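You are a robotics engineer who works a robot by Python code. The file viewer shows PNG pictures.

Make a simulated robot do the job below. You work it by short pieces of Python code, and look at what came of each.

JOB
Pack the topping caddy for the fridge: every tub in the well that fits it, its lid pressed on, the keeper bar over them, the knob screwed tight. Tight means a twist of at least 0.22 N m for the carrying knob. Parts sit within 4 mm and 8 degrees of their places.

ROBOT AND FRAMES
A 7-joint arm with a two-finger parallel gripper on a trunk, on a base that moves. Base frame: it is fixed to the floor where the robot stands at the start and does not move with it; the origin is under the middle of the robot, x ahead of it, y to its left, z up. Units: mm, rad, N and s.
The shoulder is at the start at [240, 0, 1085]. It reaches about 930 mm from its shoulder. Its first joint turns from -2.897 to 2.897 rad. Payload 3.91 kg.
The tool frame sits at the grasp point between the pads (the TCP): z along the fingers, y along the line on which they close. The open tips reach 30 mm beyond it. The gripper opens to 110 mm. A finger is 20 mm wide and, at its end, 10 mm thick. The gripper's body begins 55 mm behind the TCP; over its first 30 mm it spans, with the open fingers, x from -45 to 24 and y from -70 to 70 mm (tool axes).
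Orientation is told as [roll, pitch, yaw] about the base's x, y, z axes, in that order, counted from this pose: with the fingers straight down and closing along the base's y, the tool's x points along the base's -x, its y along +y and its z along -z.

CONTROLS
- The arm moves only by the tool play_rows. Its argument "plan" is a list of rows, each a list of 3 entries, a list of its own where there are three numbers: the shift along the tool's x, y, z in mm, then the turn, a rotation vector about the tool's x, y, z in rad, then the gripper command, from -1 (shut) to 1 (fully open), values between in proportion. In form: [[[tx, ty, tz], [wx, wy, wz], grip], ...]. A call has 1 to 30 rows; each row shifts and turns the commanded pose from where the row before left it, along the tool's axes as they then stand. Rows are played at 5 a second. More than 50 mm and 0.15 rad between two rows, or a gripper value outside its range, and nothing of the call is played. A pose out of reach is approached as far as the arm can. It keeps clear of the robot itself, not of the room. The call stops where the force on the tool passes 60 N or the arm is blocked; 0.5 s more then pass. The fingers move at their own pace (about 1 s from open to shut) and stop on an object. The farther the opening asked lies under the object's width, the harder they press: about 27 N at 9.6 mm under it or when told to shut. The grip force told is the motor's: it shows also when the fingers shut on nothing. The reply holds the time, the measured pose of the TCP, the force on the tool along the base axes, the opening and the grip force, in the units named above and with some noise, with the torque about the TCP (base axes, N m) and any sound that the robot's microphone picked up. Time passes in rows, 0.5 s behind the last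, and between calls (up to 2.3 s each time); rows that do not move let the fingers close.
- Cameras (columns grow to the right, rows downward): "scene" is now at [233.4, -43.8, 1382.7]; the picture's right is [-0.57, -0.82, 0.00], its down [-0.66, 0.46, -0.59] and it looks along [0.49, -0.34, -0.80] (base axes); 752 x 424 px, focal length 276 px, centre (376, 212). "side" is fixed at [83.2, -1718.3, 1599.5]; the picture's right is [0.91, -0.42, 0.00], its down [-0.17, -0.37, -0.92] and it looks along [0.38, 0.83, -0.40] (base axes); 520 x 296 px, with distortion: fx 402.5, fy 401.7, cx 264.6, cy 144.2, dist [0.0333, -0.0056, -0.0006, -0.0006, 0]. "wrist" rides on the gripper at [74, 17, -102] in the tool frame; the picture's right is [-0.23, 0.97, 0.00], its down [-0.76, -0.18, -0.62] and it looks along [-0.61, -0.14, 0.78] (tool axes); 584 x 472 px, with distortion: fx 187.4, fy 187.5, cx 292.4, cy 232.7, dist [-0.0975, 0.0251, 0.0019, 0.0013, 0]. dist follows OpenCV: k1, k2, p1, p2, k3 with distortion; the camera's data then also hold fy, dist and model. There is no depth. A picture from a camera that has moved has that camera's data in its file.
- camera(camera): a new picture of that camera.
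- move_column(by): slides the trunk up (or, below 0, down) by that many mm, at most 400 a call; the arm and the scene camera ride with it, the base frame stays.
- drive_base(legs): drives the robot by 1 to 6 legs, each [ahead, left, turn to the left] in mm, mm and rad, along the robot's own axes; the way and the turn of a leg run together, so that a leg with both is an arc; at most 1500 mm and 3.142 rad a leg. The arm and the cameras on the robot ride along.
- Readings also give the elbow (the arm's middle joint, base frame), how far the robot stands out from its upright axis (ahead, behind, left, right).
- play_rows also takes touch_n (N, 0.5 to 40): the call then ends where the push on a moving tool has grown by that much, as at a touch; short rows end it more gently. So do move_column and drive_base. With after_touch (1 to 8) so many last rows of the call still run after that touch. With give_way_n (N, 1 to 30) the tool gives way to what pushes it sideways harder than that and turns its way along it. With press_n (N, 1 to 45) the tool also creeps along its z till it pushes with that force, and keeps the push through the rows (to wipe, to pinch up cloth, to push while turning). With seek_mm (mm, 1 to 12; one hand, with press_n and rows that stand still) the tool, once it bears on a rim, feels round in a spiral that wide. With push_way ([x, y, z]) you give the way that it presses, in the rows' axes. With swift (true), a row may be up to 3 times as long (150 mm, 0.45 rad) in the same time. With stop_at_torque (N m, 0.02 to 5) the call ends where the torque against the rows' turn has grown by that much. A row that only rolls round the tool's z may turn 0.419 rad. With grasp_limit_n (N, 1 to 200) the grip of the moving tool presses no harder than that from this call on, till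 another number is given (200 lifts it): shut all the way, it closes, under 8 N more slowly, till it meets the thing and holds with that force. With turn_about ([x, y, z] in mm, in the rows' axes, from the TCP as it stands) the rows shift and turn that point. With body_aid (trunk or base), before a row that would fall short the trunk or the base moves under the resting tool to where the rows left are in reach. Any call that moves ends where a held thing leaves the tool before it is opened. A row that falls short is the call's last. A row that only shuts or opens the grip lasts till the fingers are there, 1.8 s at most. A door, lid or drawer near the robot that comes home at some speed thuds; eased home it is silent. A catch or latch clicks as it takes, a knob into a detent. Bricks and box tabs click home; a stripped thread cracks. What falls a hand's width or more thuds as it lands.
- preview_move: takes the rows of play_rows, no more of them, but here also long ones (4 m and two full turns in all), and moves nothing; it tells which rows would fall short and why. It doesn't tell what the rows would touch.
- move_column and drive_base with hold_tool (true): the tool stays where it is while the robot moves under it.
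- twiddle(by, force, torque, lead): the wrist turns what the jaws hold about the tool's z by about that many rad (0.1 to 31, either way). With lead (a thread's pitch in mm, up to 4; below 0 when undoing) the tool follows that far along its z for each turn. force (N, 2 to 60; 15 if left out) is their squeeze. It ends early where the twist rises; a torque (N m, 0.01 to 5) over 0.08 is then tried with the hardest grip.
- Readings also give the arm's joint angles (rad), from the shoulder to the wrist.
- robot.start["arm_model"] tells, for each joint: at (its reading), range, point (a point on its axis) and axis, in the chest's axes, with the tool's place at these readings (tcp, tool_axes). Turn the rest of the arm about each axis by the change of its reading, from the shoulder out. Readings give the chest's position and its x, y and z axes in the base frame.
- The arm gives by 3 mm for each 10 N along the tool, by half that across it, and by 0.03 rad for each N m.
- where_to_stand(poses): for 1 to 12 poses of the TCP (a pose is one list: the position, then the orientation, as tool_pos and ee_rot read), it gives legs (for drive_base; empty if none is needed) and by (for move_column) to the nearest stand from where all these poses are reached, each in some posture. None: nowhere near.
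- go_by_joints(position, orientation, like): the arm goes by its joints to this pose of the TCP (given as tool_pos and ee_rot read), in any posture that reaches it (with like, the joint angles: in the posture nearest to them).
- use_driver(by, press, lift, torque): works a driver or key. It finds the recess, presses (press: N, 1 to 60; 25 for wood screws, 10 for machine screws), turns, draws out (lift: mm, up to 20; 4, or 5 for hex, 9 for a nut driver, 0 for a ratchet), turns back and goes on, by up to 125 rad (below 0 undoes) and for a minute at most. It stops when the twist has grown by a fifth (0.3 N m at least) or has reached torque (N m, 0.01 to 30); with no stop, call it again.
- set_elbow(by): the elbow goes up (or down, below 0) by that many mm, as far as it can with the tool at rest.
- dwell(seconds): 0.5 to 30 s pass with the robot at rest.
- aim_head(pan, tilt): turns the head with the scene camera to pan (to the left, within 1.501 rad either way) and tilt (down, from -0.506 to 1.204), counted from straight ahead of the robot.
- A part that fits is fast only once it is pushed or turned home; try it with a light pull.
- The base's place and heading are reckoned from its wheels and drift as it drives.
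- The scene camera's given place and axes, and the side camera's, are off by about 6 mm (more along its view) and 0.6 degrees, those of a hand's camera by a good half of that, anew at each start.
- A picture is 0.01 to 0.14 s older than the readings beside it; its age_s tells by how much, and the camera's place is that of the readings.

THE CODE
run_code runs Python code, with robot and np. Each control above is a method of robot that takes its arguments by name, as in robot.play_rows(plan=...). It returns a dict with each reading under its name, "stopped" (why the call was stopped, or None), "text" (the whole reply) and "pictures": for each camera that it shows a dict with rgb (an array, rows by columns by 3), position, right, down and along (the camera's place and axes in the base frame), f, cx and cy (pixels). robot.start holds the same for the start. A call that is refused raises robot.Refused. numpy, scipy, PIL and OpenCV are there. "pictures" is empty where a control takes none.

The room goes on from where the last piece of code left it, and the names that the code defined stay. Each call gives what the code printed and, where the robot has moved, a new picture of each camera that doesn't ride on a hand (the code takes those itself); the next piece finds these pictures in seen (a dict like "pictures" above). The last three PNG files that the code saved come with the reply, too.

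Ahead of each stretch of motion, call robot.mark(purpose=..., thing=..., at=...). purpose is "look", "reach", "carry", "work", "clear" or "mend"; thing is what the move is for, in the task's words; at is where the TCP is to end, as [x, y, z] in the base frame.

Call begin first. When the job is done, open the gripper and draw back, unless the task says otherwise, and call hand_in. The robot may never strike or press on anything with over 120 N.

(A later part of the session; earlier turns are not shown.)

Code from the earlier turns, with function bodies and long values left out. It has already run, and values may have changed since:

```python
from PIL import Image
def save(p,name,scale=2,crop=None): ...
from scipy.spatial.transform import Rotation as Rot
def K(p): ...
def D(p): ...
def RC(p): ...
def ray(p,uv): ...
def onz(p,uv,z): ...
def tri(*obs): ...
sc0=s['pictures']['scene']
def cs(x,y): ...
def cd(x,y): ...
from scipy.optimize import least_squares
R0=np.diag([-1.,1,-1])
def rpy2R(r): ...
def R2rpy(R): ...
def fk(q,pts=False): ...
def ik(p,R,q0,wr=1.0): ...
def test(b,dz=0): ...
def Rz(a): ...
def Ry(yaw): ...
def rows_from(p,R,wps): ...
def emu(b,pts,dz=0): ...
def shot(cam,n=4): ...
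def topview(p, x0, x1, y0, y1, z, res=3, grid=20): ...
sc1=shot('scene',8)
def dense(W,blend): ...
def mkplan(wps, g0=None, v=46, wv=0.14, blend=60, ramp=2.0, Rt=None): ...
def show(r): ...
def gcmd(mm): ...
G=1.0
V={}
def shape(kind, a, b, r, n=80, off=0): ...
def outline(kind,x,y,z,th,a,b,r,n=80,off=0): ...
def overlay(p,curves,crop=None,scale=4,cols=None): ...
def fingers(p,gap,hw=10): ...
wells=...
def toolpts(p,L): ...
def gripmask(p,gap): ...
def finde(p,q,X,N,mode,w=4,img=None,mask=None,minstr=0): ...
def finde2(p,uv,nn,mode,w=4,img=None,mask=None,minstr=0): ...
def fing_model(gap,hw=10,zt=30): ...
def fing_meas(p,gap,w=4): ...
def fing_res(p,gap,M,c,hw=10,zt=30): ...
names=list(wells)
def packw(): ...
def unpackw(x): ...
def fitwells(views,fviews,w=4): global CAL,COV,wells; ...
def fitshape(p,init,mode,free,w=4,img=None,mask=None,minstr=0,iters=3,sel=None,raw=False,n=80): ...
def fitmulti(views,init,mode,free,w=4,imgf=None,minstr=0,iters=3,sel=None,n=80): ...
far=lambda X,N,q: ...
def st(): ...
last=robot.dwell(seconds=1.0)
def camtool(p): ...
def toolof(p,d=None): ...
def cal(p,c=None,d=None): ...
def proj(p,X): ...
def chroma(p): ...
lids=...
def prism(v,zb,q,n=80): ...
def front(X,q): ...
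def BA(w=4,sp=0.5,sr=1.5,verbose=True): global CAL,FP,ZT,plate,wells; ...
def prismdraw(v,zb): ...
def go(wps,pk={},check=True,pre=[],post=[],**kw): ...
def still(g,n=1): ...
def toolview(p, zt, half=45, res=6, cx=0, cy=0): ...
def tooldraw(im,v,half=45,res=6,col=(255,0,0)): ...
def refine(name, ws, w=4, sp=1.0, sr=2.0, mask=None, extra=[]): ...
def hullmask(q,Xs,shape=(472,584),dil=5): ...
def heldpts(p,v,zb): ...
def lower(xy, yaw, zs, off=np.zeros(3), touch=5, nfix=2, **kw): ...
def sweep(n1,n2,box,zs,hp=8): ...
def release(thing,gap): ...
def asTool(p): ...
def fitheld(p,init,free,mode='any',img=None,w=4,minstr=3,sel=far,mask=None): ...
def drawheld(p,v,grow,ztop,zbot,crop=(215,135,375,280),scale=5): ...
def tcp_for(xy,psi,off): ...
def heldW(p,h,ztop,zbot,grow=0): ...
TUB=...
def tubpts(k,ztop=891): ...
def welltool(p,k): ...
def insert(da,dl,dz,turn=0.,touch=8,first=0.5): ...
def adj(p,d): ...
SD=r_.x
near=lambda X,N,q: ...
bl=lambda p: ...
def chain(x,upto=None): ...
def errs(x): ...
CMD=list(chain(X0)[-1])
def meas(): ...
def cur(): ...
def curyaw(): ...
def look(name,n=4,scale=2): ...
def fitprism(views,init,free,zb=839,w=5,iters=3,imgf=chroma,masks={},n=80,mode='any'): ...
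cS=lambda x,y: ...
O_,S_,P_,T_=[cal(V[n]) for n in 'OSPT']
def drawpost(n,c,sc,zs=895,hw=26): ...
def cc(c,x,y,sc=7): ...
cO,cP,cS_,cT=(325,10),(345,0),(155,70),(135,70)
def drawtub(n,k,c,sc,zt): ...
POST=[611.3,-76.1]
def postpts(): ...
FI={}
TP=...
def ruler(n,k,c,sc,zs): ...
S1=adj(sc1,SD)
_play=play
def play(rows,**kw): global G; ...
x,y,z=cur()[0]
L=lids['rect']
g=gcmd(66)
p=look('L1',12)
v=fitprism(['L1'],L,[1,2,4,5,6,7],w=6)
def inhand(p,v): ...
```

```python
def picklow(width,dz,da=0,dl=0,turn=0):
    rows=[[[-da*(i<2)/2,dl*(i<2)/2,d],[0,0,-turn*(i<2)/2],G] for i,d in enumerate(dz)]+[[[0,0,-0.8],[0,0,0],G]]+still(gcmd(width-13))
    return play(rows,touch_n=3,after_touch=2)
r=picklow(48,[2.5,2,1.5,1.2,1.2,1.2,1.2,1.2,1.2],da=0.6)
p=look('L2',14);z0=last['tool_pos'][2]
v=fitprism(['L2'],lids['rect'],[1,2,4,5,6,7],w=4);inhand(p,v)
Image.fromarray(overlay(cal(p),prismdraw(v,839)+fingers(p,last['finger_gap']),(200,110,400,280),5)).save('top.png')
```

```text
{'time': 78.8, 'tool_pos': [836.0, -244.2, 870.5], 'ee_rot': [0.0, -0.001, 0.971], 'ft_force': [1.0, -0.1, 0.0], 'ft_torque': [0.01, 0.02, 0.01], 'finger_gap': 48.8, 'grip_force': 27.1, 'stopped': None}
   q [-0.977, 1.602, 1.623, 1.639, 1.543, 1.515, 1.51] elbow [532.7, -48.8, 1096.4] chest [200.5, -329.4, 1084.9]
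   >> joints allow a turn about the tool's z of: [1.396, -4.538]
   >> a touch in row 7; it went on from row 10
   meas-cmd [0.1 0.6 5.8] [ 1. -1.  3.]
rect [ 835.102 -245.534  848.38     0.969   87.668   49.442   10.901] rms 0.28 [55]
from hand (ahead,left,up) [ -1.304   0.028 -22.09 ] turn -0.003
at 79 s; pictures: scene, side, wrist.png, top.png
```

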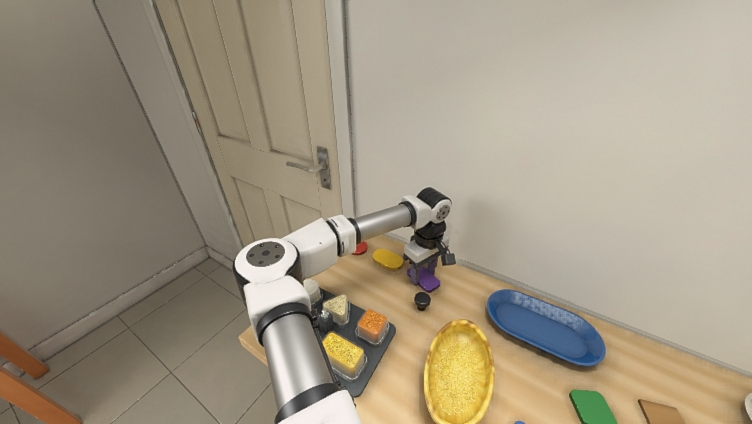

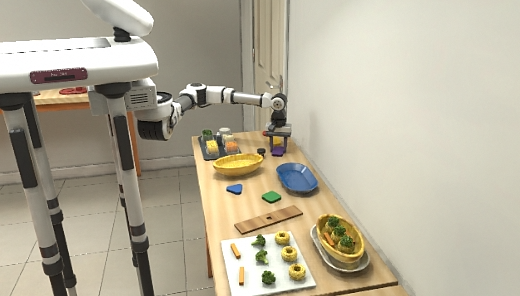

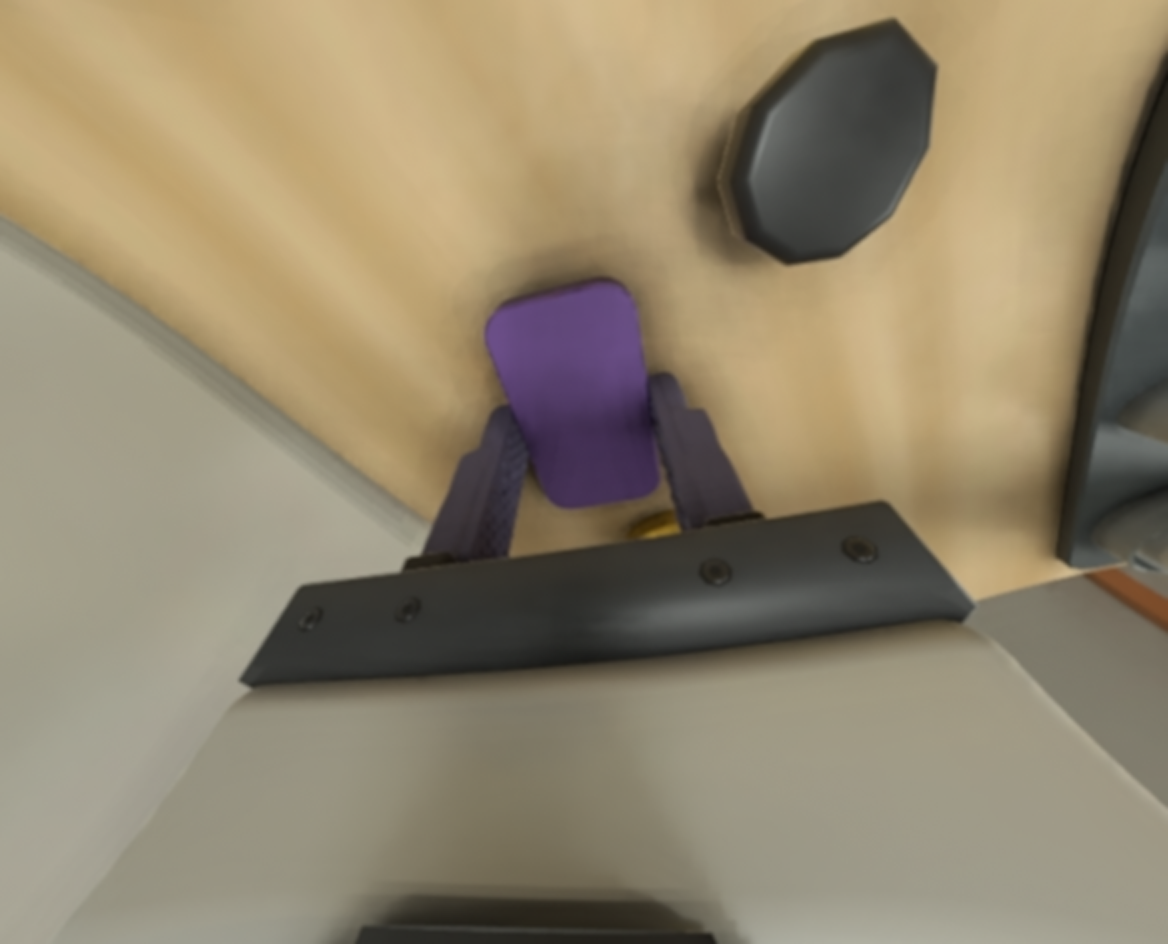

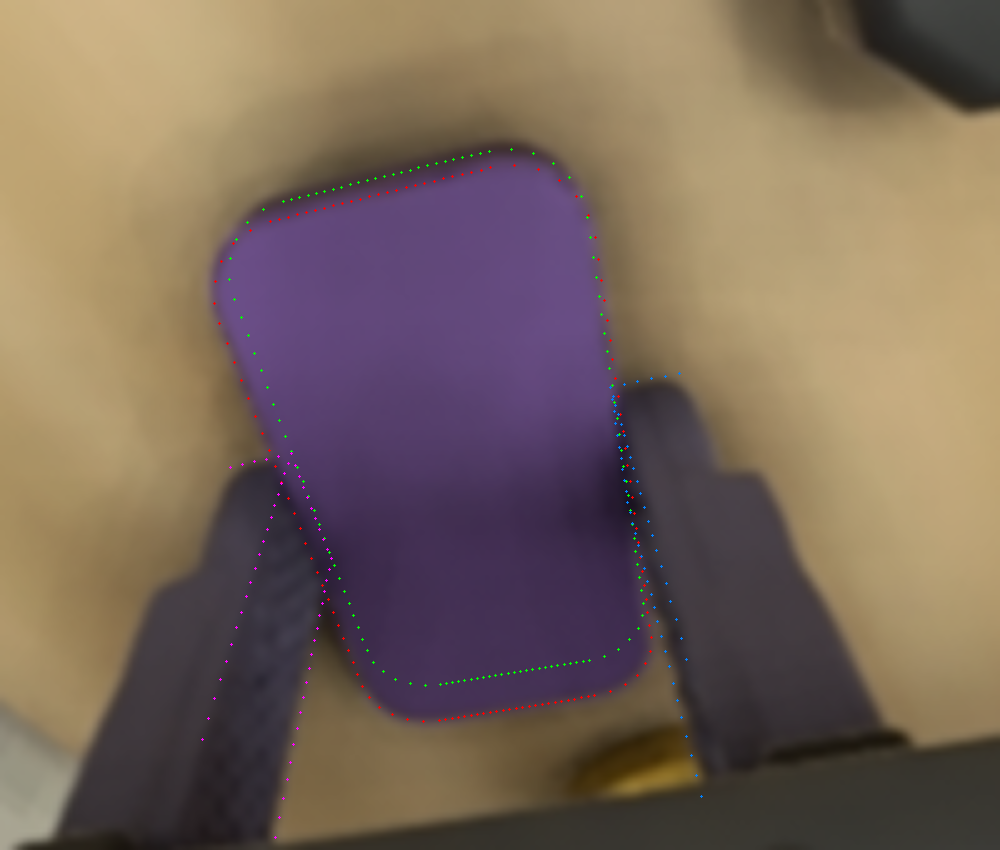

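```python
def play(rows,**kw):
    global G
    r=_play(rows,**kw)
    if 'after_touch' in kw:
        G=rows[-1][2];P,R=CMD;CMD[0]=P+R[:,2]*((meas()[0]-P)@R[:,2])
    return r
P,R=CMD;CMD[0]=P+R[:,2]*((meas()[0]-P)@R[:,2])
ZL=839.5
v=fitprism(['L2'],['rect',835.5,-245,846.5,0.968,90,50.1,11],[1,2,3,4],zb=ZL,w=3);a,d=inhand(p,v)
hl=['rect',-0.3,0,0,0,90,50,11];psi=TP['rect'][2];T=tcp_for(TP['rect'][:2],psi,hl[1:3]);x,y,z=cur()[0]
robot.mark(purpose='carry',thing='purple oblong lid',at=[round(T[0]),round(T[1]),917])
go([[x,y,955,0.98,G],[T[0],T[1],958,psi,G],[T[0],T[1],927,psi,G]],blend=[55,24],v=42,ramp=3,post=still(G,2))
p=look('L3',14)
alltubs=lambda: [postpts()]+[tubpts(k,894) for k in names]
t,R=refine('L3',['rect','sq'],mask=hullmask(cal(p),alltubs()+[heldW(p,hl,-24,-31)]))
def tubdraw(k,z=889):
    v=list(TUB[k]);v[1:3]=TP[k][:2];v[4]=TP[k][2];v[3]=z;return v
inhand(p,tubdraw('rect'))
Image.fromarray(np.hstack([overlay(cal(p),c,(200,100,400,280),4) for c in([],[outline(*tubdraw('rect'),n=120)[0],heldW(p,hl,-24,-31),outline(*wells['rect'])[0]])])).save('top.png')
```

```text
rect [ 835.962 -244.818  846.097    0.968   90.      50.1     11.   ] rms 0.31 [55]
from hand (ahead,left,up) [ -0.231  -0.278 -24.374] turn -0.004
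14 rows
{'time': 81.8, 'tool_pos': [558.1, -134.7, 926.3], 'ee_rot': [0.001, 0.003, 1.404], 'ft_force': [0.5, 0.4, 0.4], 'ft_torque': [-0.02, 0.01, 0.02], 'finger_gap': 48.8, 'grip_force': 27.1, 'stopped': None}
   q [-1.85, 1.669, 1.431, 2.393, 1.4, 1.593, 1.185] elbow [234.4, 23.9, 1117.9] chest [199.8, -329.9, 1077.3]
   >> mean force: [-0.25, -0.19, -0.63]
   >> joints allow a turn about the tool's z of: [1.745, -3.491]
   meas-cmd [-3.6  1.7 -0.7] [-3.  1.  4.]
refined [ 558.958 -136.004  926.492] [-0.     0.001  1.405] vs reading [ 0.858 -1.304  0.192] n [4, 14, 75] med 0.17
from hand (ahead,left,up) [ -0.194  -2.706 -37.494] turn -0.005
at 82 s; pictures: scene, side, wrist.png, top.png
```

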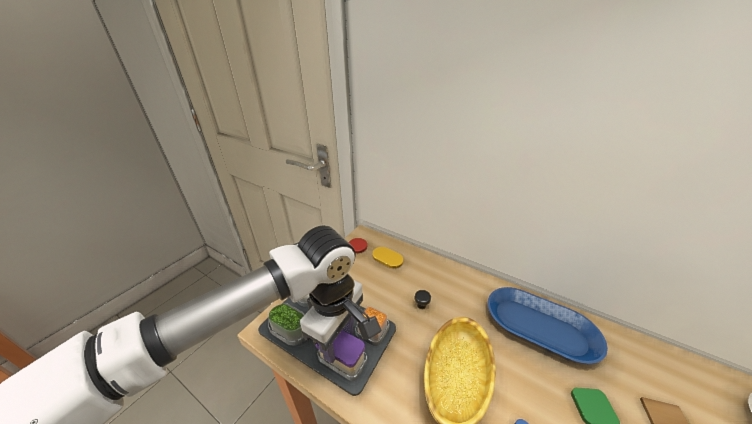

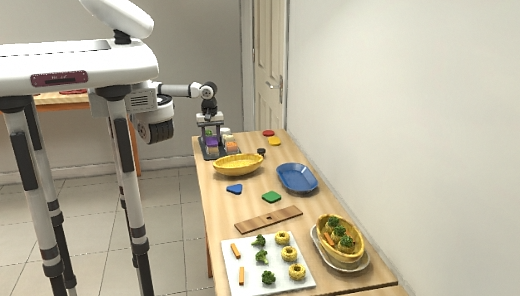

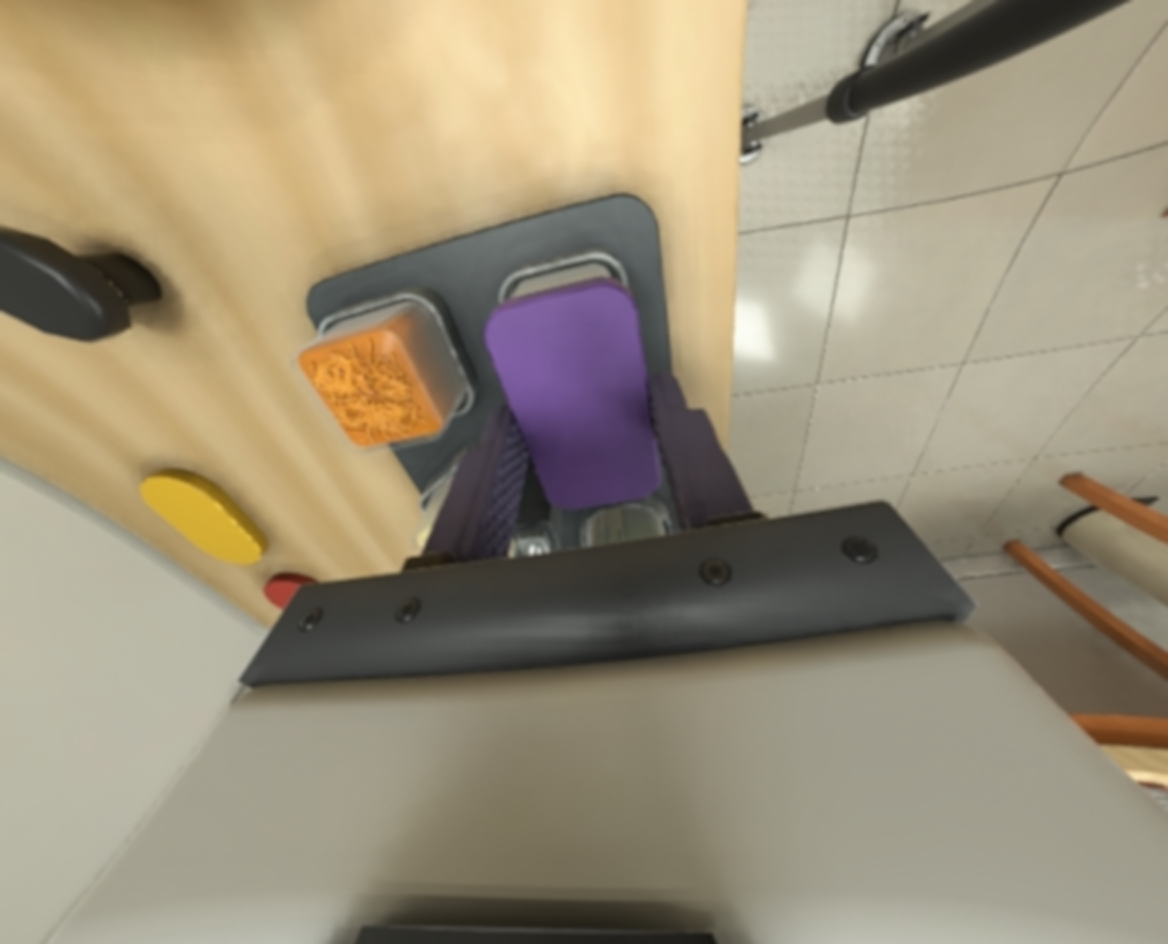

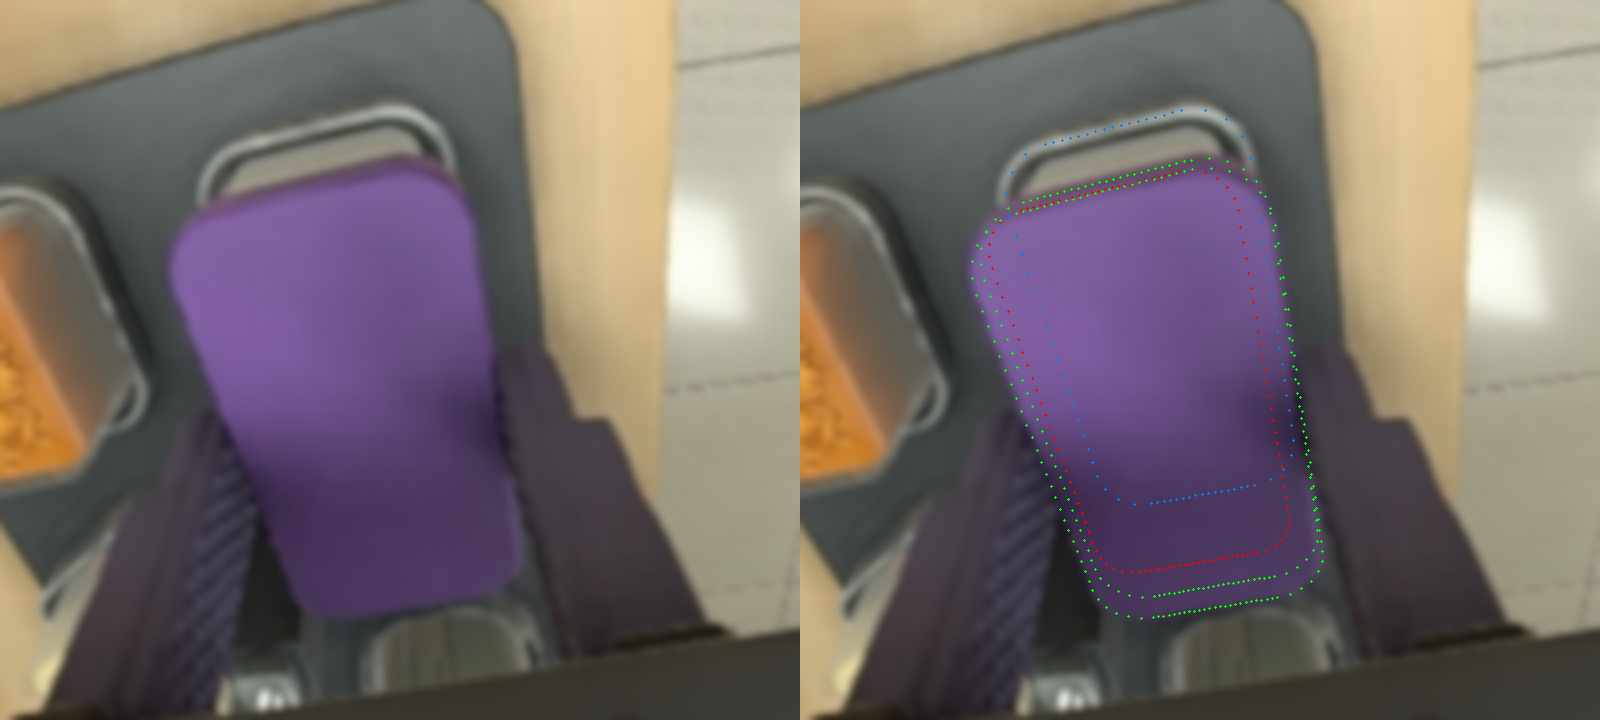

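```python
def ease(xy,psi,z,n=4,settle=1,**kw):
    P,R=cur();Rt=Ry(psi);E=Rot.from_matrix(R.T@Rt).as_rotvec();pts=[]
    for i in range(n):
        f=(i+1)/n;fl=min(1,(i+1)/2)
        pts.append((np.r_[P[:2]+(np.array(xy)-P[:2])*fl,P[2]+(z-P[2])*f],R@Rot.from_rotvec(E*fl).as_matrix(),G))
    return play(rows_from(P,R,pts)+still(G,settle),**kw)
print(cur()[0],T)
ease(T+np.array([0.5,0.0]),psi,922.5,n=4)
p=look('L4',14)
t,R=refine('L4',['rect','sq'],mask=hullmask(cal(p),alltubs()+[heldW(p,hl,-24,-31)]))
inhand(p,tubdraw('rect'))
Image.fromarray(np.hstack([overlay(cal(p),c,(230,110,340,200),7) for c in([],[outline(*tubdraw('rect',846.5),n=160)[0],outline(*wells['rect'],n=160)[0]])])).save('top.png')
```

```text
[ 561.438 -136.302  926.958] [ 561.651 -136.404]
{'time': 82.9, 'tool_pos': [562.4, -135.1, 922.4], 'ee_rot': [0.0, 0.003, 1.404], 'ft_force': [0.2, 0.3, -0.5], 'ft_torque': [0.02, -0.01, -0.01], 'finger_gap': 48.8, 'grip_force': 26.7, 'stopped': None}
   q [-1.841, 1.665, 1.445, 2.388, 1.412, 1.588, 1.183] elbow [237.8, 26.0, 1116.5] chest [199.7, -329.9, 1077.3]
   >> joints allow a turn about the tool's z of: [1.745, -3.316]
   meas-cmd [ 0.2  1.3 -0.1] [-3.  1.  4.]
refined [ 562.442 -135.379  922.471] [-0.001  0.002  1.405] vs reading [ 0.042 -0.279  0.071] n [23, 24, 74] med 0.26
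from hand (ahead,left,up) [ -1.373   0.65  -33.473] turn -0.005
at 83 s; pictures: scene, side, wrist.png, top.png
```

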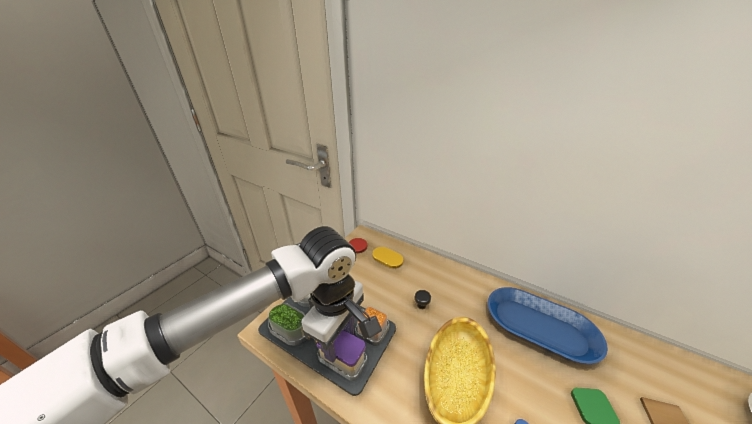

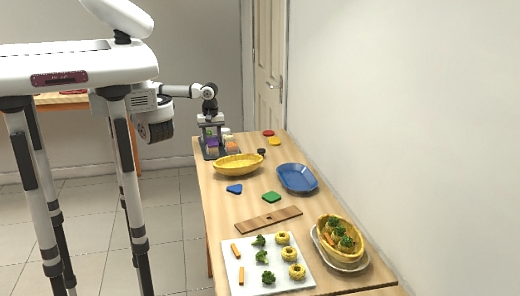

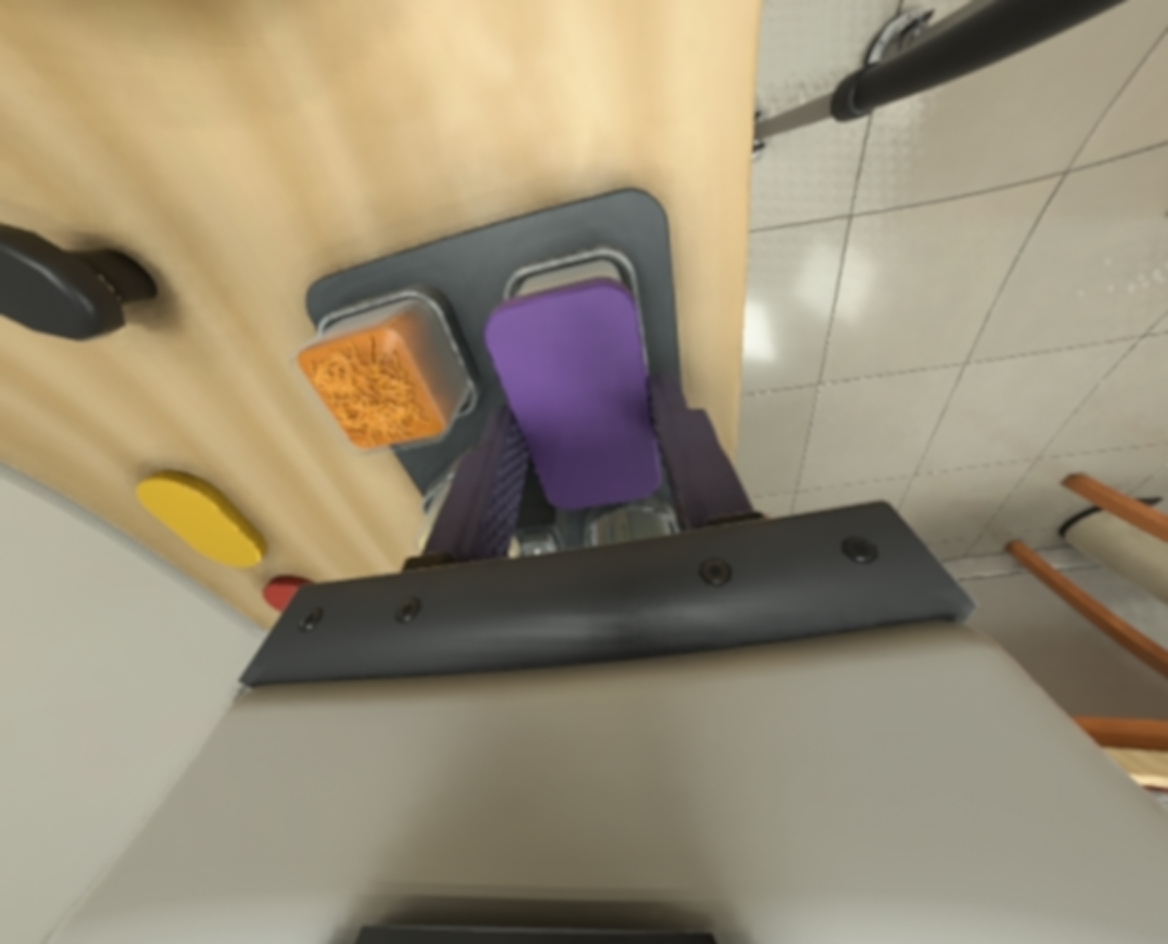

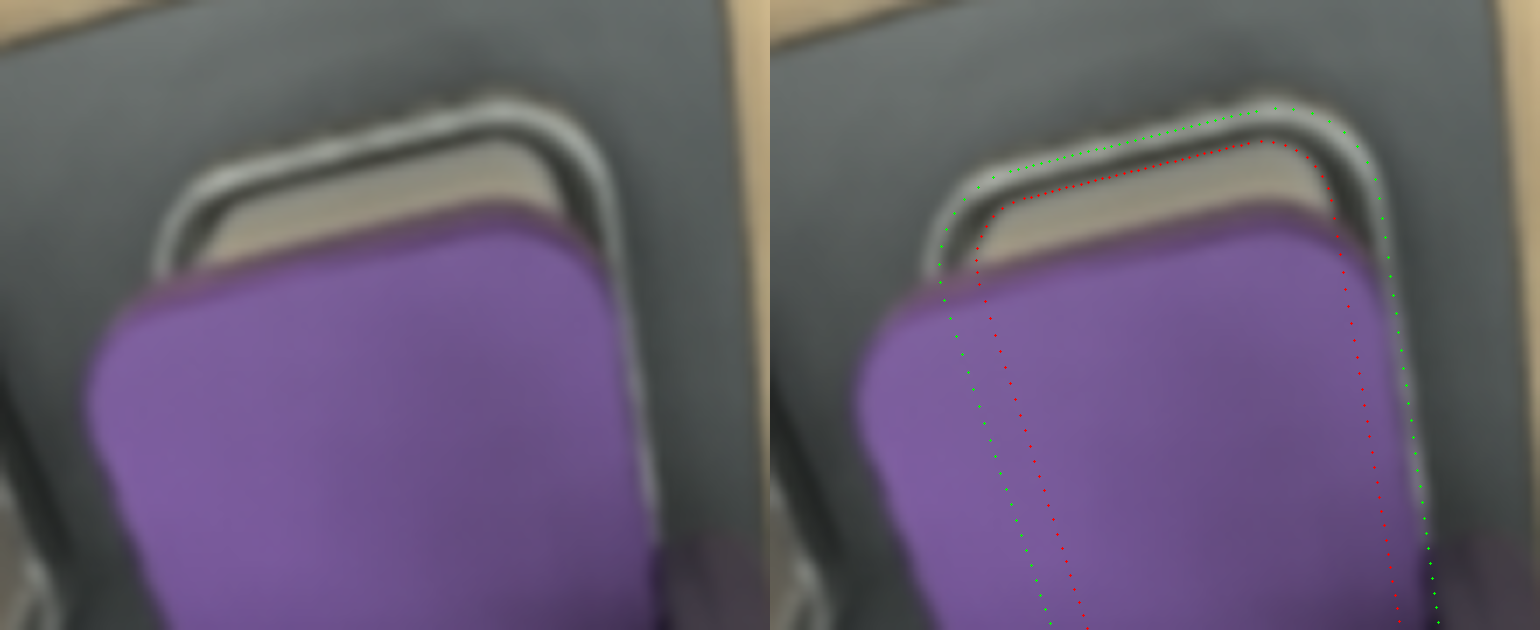

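```python
r=play([[[1.0,0.5,0.3],[0,0,0.004],G]]+[[[0,0,d],[0,0,0],G] for d in(0.7,1,1,1,1,1,1,1,1,1,1,1)],touch_n=4)
p=look('L5',12)
t,R=refine('L5',['rect','sq'],mask=hullmask(cal(p),alltubs()+[heldW(p,hl,-24,-31)]))
inhand(p,tubdraw('rect'))
def lidinhand(name,init,free=[1,2,3,4],hgt=6.8,w=3):
    p=V[name];q=asTool(p);v=list(init);mk=gripmask(p,p['gap']+6)
    for it in range(3):
        X,N=prism(v,v[3]-hgt,q);m,nn,ok=finde(p,q,X,N,'any',w,chroma(p),mk,3)
        def f(x):
            u=list(v)
            for i,a in zip(free,x):u[i]=a
            return np.sum((proj(q,prism(u,u[3]-hgt,q)[0])-m)*nn,1)[ok]
        r=least_squares(f,[v[i] for i in free],loss='soft_l1',f_scale=.4)
        for i,a in zip(free,r.x):v[i]=float(a)
    print('lid in hand',np.array(v[1:]),round(np.sqrt(np.mean(r.fun**2)),2),ok.sum());return v
for n in('L2','L4','L5'): lidinhand(n,['rect',0,0,-24,0,90,50.1,11])
```

```text
{'time': 85.3, 'tool_pos': [560.5, -136.4, 916.1], 'ee_rot': [0.0, 0.001, 1.394], 'ft_force': [-0.2, 0.0, 0.1], 'ft_torque': [0.01, 0.01, 0.0], 'finger_gap': 48.8, 'grip_force': 27.4, 'stopped': "stopped in row 9: the force on the tool changed by as much as was asked; the commanded pose now lies on the row's line, as far along as the tool got"}
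   q [-1.841, 1.658, 1.463, 2.395, 1.431, 1.58, 1.189] elbow [238.9, 22.8, 1112.1] chest [199.7, -329.9, 1077.3]
   >> joints allow a turn about the tool's z of: [1.745, -3.665]
   >> stopped in row 9: the force on the tool changed by as much as was asked; the commanded pose now lies on the row's line, as far along as the tool got
   meas-cmd [-1.   0.8 -0. ] [-1.  0. -2.]
refined [ 561.538 -136.58   915.724] [-0.001 -0.     1.397] vs reading [ 1.038 -0.18  -0.376] n [23, 28, 73] med 0.26
from hand (ahead,left,up) [ -0.109  -0.05  -26.724] turn 0.003
lid in hand [ -0.208  -0.438 -24.425  -0.009  90.     50.1    11.   ] 0.33 60
lid in hand [ -0.616  -0.579 -22.442  -0.005  90.     50.1    11.   ] 0.43 60
lid in hand [ -0.561  -0.483 -22.178  -0.006  90.     50.1    11.   ] 0.43 60
at 85 s; pictures: scene, side, wrist.png
```

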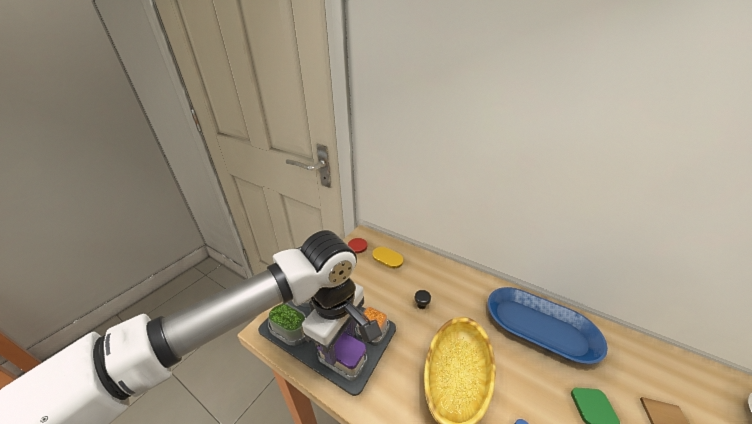

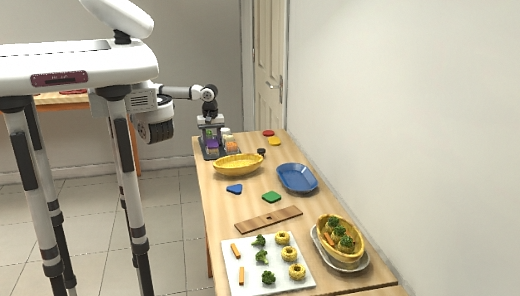

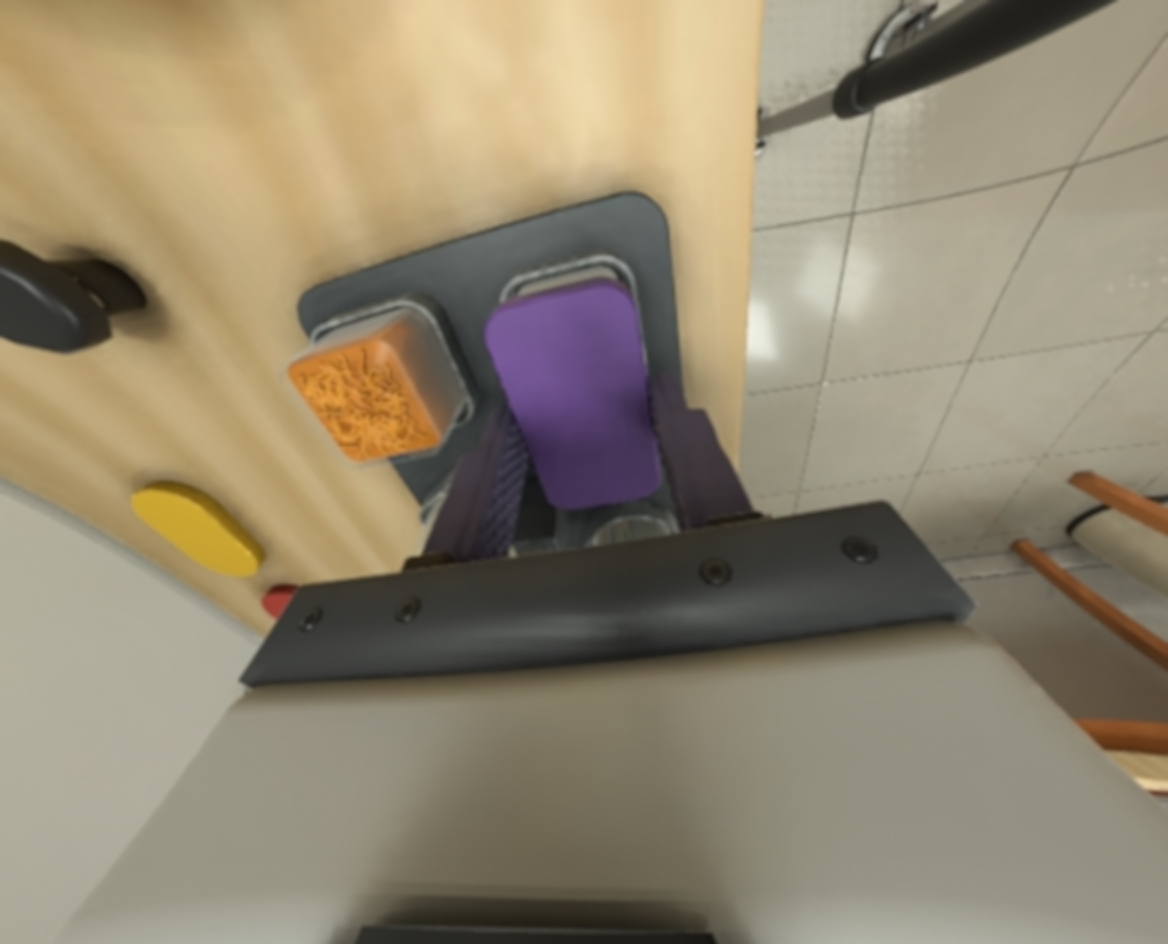

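```python
robot.mark(purpose='work',thing='purple oblong lid',at=[561,-136,914])
r=play(still(G,6),press_n=22)
p=look('L6',12)
t,R=refine('L6',['rect','sq'],mask=hullmask(cal(p),alltubs()+[heldW(p,hl,-24,-31)]))
v=lidinhand('L6',['rect',0,0,-22,0,90,50.1,11]);print('lid top',t[2]+v[3])
```

```text
{'time': 86.7, 'tool_pos': [560.4, -136.4, 915.7], 'ee_rot': [-0.002, 0.001, 1.394], 'ft_force': [0.3, 0.8, 21.8], 'ft_torque': [-0.06, 0.08, 0.03], 'finger_gap': 48.8, 'grip_force': 27.2, 'stopped': None}
   q [-1.84, 1.656, 1.466, 2.393, 1.435, 1.578, 1.187] elbow [239.7, 26.9, 1114.3] chest [198.1, -329.4, 1078.6]
   >> mean force: [-0.42, 0.77, 18.89]
   >> joints allow a turn about the tool's z of: [1.745, -4.189]
   >> heard: snap
   meas-cmd [-1.   0.8 -0. ] [-1. -2. -2.]
refined [ 561.479 -136.522  915.214] [-0.003 -0.     1.398] vs reading [ 1.079 -0.122 -0.486] n [23, 30, 73] med 0.26
lid in hand [ -0.434  -0.612 -22.506  -0.005  90.     50.1    11.   ] 0.39 61
lid top 892.7073244954871
at 87 s; pictures: scene, side, wrist.png
```

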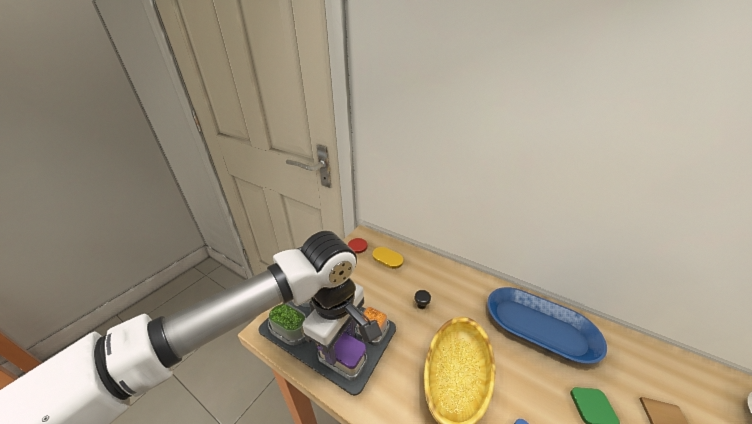

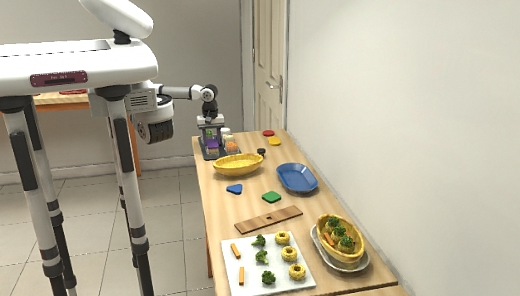

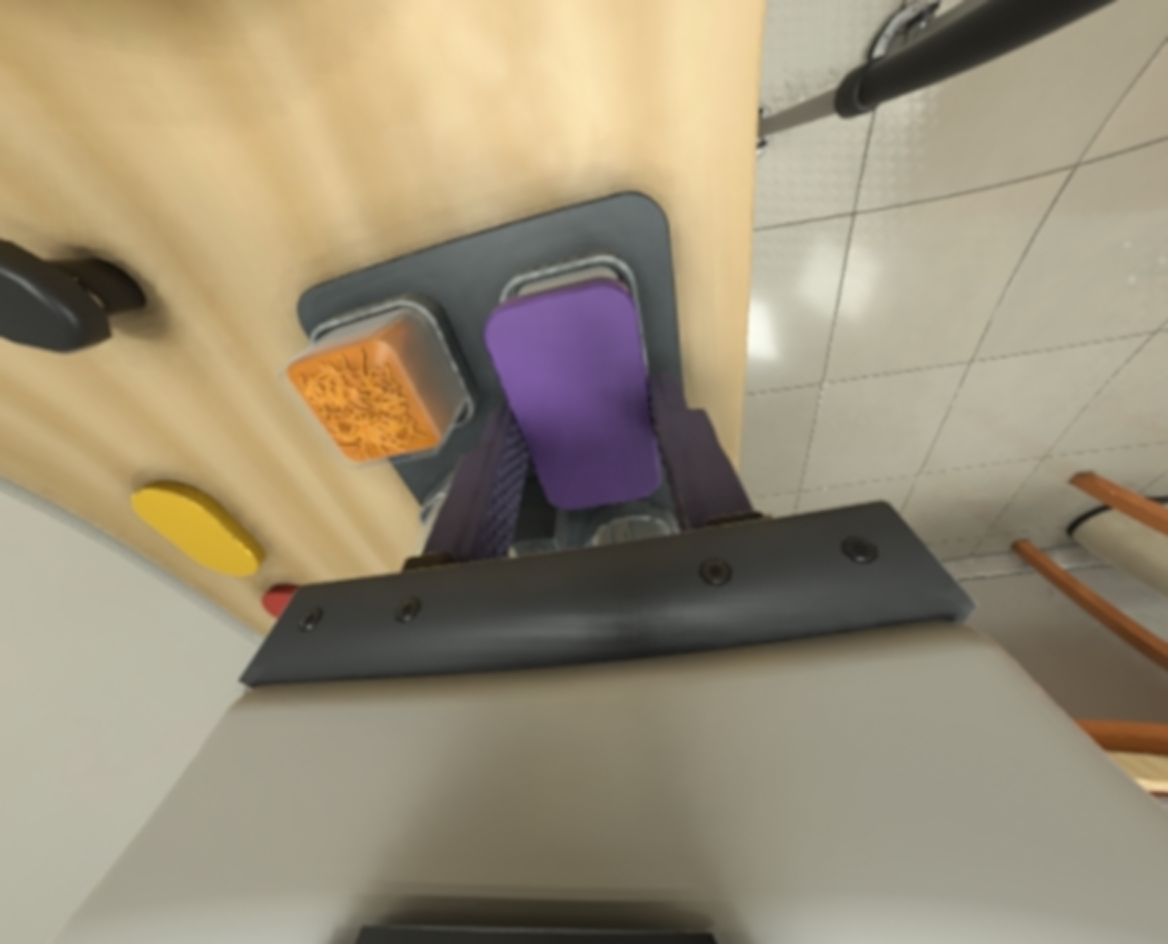

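```python
def letgo(thing,gap,up=5.5):
    robot.mark(purpose='clear',thing=thing,at=[round(a) for a in last['tool_pos']])
    r=play([[[0,0,-up],[0,0,0],G]]+still(gcmd(gap)))
    P,R=CMD;CMD[0]=P+R[:,2]*((meas()[0]-P)@R[:,2]);return r
letgo('purple oblong lid',60)
x,y,z=cur()[0];L=lids['stad']
robot.mark(purpose='reach',thing='yellow stadium lid',at=[round(L[1]),round(L[2]),870])
g=gcmd(72)
go([[x,y,962,1.40,G],[L[1]-0.8,L[2],955,L[4],g],[L[1]-0.8,L[2],876.5,L[4],g]],blend=[22,50],v=44,ramp=2.5)
r=picklow(55,[2,1.5,1.2,1.2,1.2,1.2,1.2,1.2,1.2])
p=look('Y2',14);z0=last['tool_pos'][2]
v=lidinhand('Y2',['stad',0,0,846.4-z0,0,95.5,56,0],[1,2,4,5,6],w=5)
Image.fromarray(overlay(asTool(p),prismdraw(v,v[3]-6.8),(200,110,400,280),5)).save('top.png')
```

```text
{'time': 87.5, 'tool_pos': [561.0, -137.9, 912.8], 'ee_rot': [0.0, 0.001, 1.394], 'ft_force': [0.2, -0.3, 0.4], 'ft_torque': [0.01, 0.0, -0.02], 'finger_gap': 59.8, 'grip_force': 0.2, 'stopped': None}
   q [-1.84, 1.655, 1.471, 2.396, 1.438, 1.576, 1.183] elbow [238.1, 27.3, 1111.9] chest [199.1, -330.2, 1076.0]
   >> joints allow a turn about the tool's z of: [1.745, -3.84]
   meas-cmd [-0.4 -0.7 -8.4] [-1.  0. -2.]
12 rows
{'time': 90.7, 'tool_pos': [871.6, -134.1, 876.9], 'ee_rot': [0.003, 0.001, 1.292], 'ft_force': [0.8, -0.2, 0.7], 'ft_torque': [-0.02, 0.02, 0.01], 'finger_gap': 72.0, 'grip_force': 0.1, 'stopped': None}
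   q [-1.007, 1.623, 1.623, 1.354, 1.508, 1.534, 1.503] elbow [524.0, -44.9, 1095.0] chest [199.2, -330.2, 1076.1]
   >> joints allow a turn about the tool's z of: [1.396, -4.538]
   meas-cmd [ 2.1 -0.8  0.4] [-0.  3. -1.]
{'time': 93.6, 'tool_pos': [870.5, -133.6, 869.9], 'ee_rot': [0.003, 0.001, 1.292], 'ft_force': [0.6, 0.0, 0.6], 'ft_torque': [0.02, -0.01, 0.02], 'finger_gap': 54.7, 'grip_force': 27.2, 'stopped': None}
   q [-1.012, 1.614, 1.63, 1.36, 1.515, 1.524, 1.503] elbow [520.3, -43.6, 1090.7] chest [199.2, -330.2, 1076.1]
   >> joints allow a turn about the tool's z of: [1.396, -4.538]
   >> a touch in row 7; it went on from row 10
   meas-cmd [ 0.9 -0.3  4.5] [-0.  3. -1.]
lid in hand [ -0.525  -0.662 -23.5    -0.017  96.515  57.432   0.   ] 0.48 50
at 94 s; pictures: scene, side, wrist.png, top.png
```

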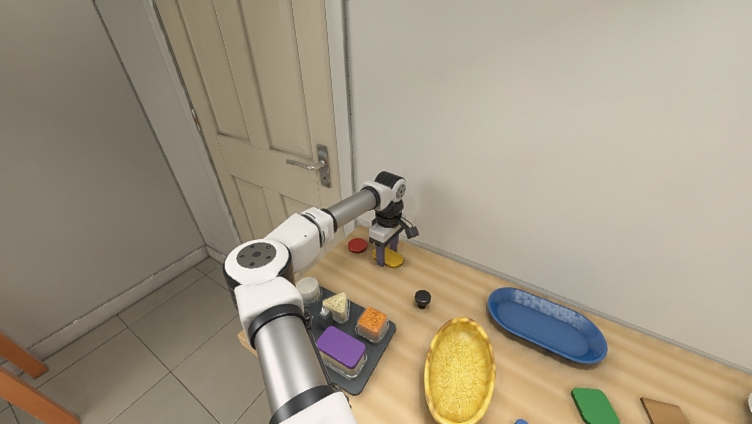

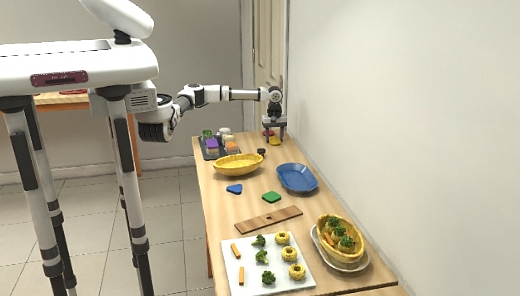

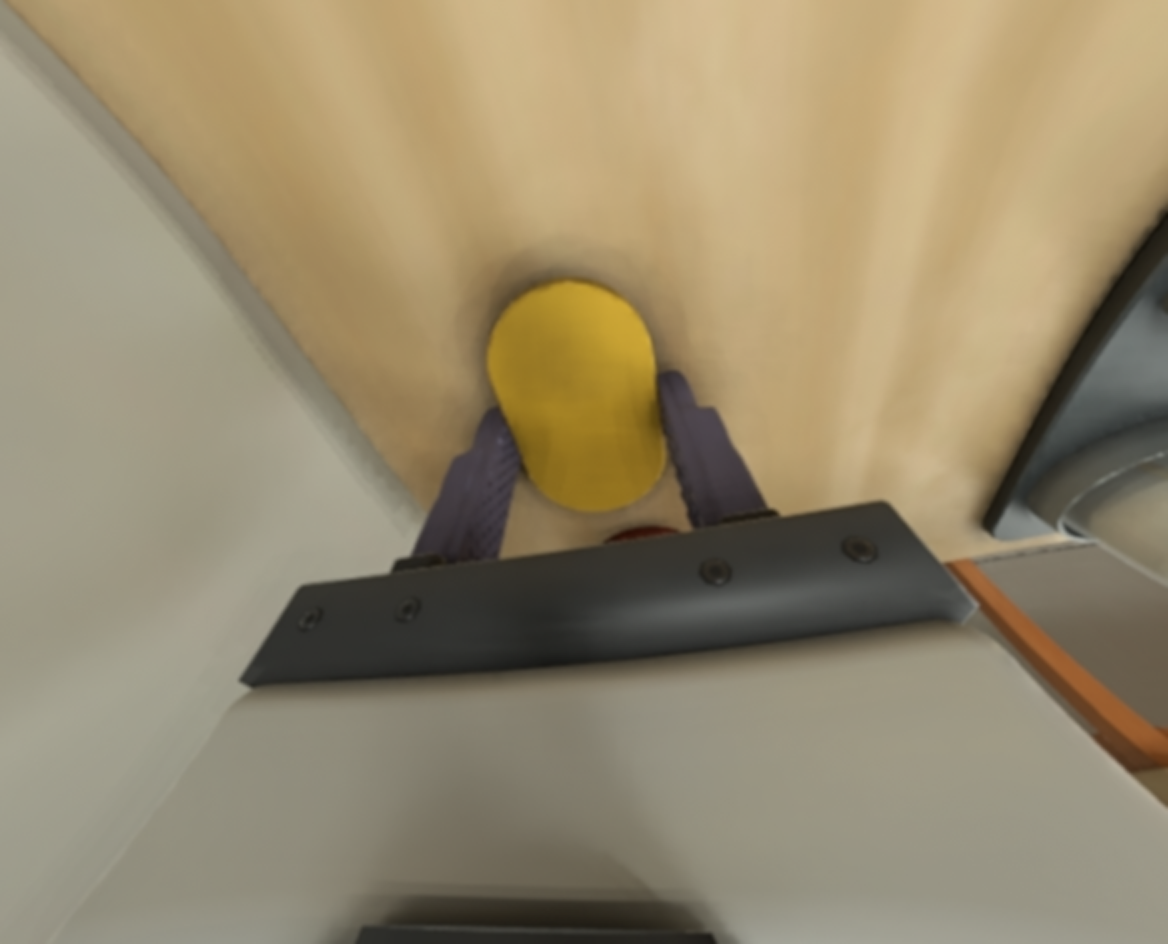

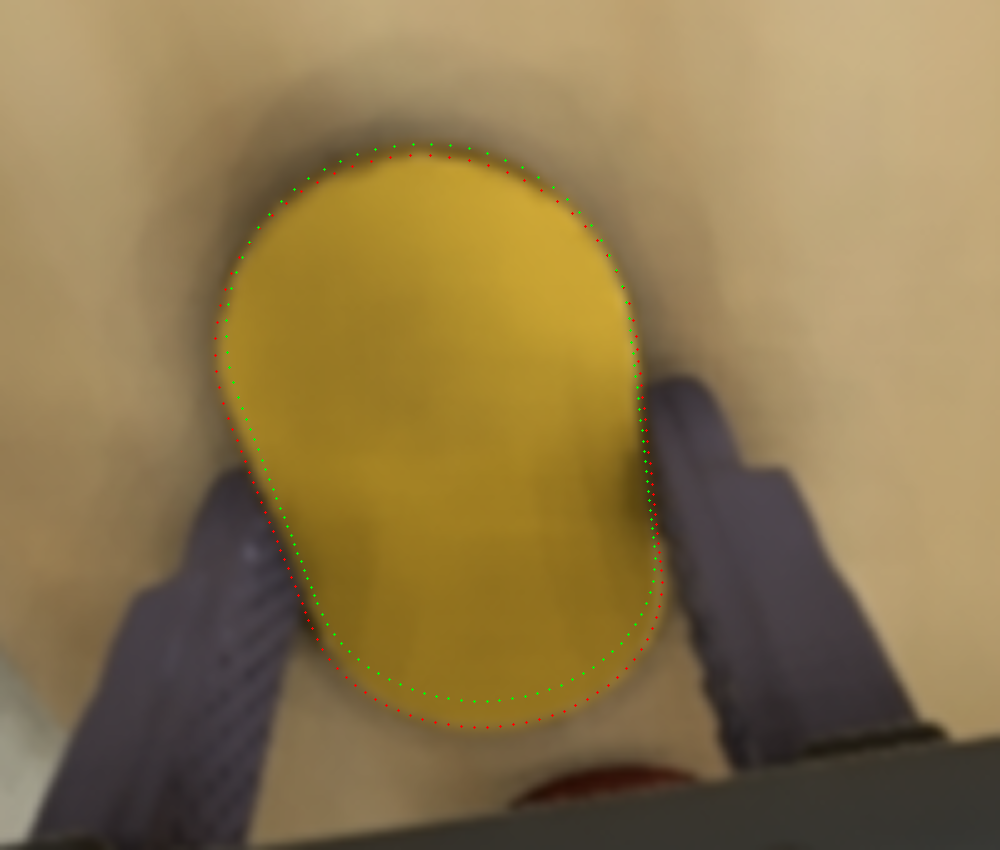

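```python
def lidhover(name,thing,k,hl,psi,ws,zt=960,via=[],blend=[55,24]):
    global p
    T=tcp_for(TP[k][:2],psi,hl[1:3]);x,y,z=cur()[0];zh=z0+52.5
    robot.mark(purpose='carry',thing=thing,at=[round(T[0]),round(T[1]),916])
    go([[x,y,zt-3,curyaw(),G]]+via+[[T[0],T[1],zt,psi,G],[T[0],T[1],zh+5.5,psi,G]],blend=blend,v=44,ramp=2.5,post=[[[0,0,d],[0,0,0],G] for d in(2,1.5,1,1)]+still(G))
    p=look(name,14)
    t,R=refine(name,ws,mask=hullmask(cal(p),alltubs()+[heldW(p,hl,-23,-31)]))
    a,d=inhand(p,tubdraw(k))
    Image.fromarray(np.hstack([overlay(cal(p),c,(215,100,365,270),5) for c in([],[outline(*tubdraw(k,846.5),n=160)[0],outline(*wells[k],n=160)[0],heldW(p,hl,-23,-30)])])).save('top.png')
    return a,d
hl=['stad',-0.5,-0.4,0,-0.005,96,56.5,0]
a,d=lidhover('Y3','yellow stadium lid','stad',hl,1.404,['stad','rect','tri','round'],zt=965)
```

```text
17 rows
{'time': 97.2, 'tool_pos': [582.3, 0.0, 921.9], 'ee_rot': [0.001, 0.001, 1.405], 'ft_force': [-0.1, -1.0, -0.5], 'ft_torque': [0.01, 0.0, 0.01], 'finger_gap': 54.7, 'grip_force': 26.8, 'stopped': None}
   q [-1.892, 1.669, 1.496, 2.042, 1.449, 1.595, 1.581] elbow [220.2, 21.2, 1114.7] chest [199.2, -330.2, 1076.1]
   >> joints allow a turn about the tool's z of: [1.396, -4.538]
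   meas-cmd [ 1.2 -0.1 -0.5] [-1.  1.  1.]
refined [580.9     0.116 922.155] [ 0.    -0.001  1.406] vs reading [-1.4    0.116  0.255] n [13, 8, 7, 3, 33] med 0.46
from hand (ahead,left,up) [ -0.57   -0.6   -33.154] turn -0.006
at 97 s; pictures: scene, side, wrist.png, top.png
```

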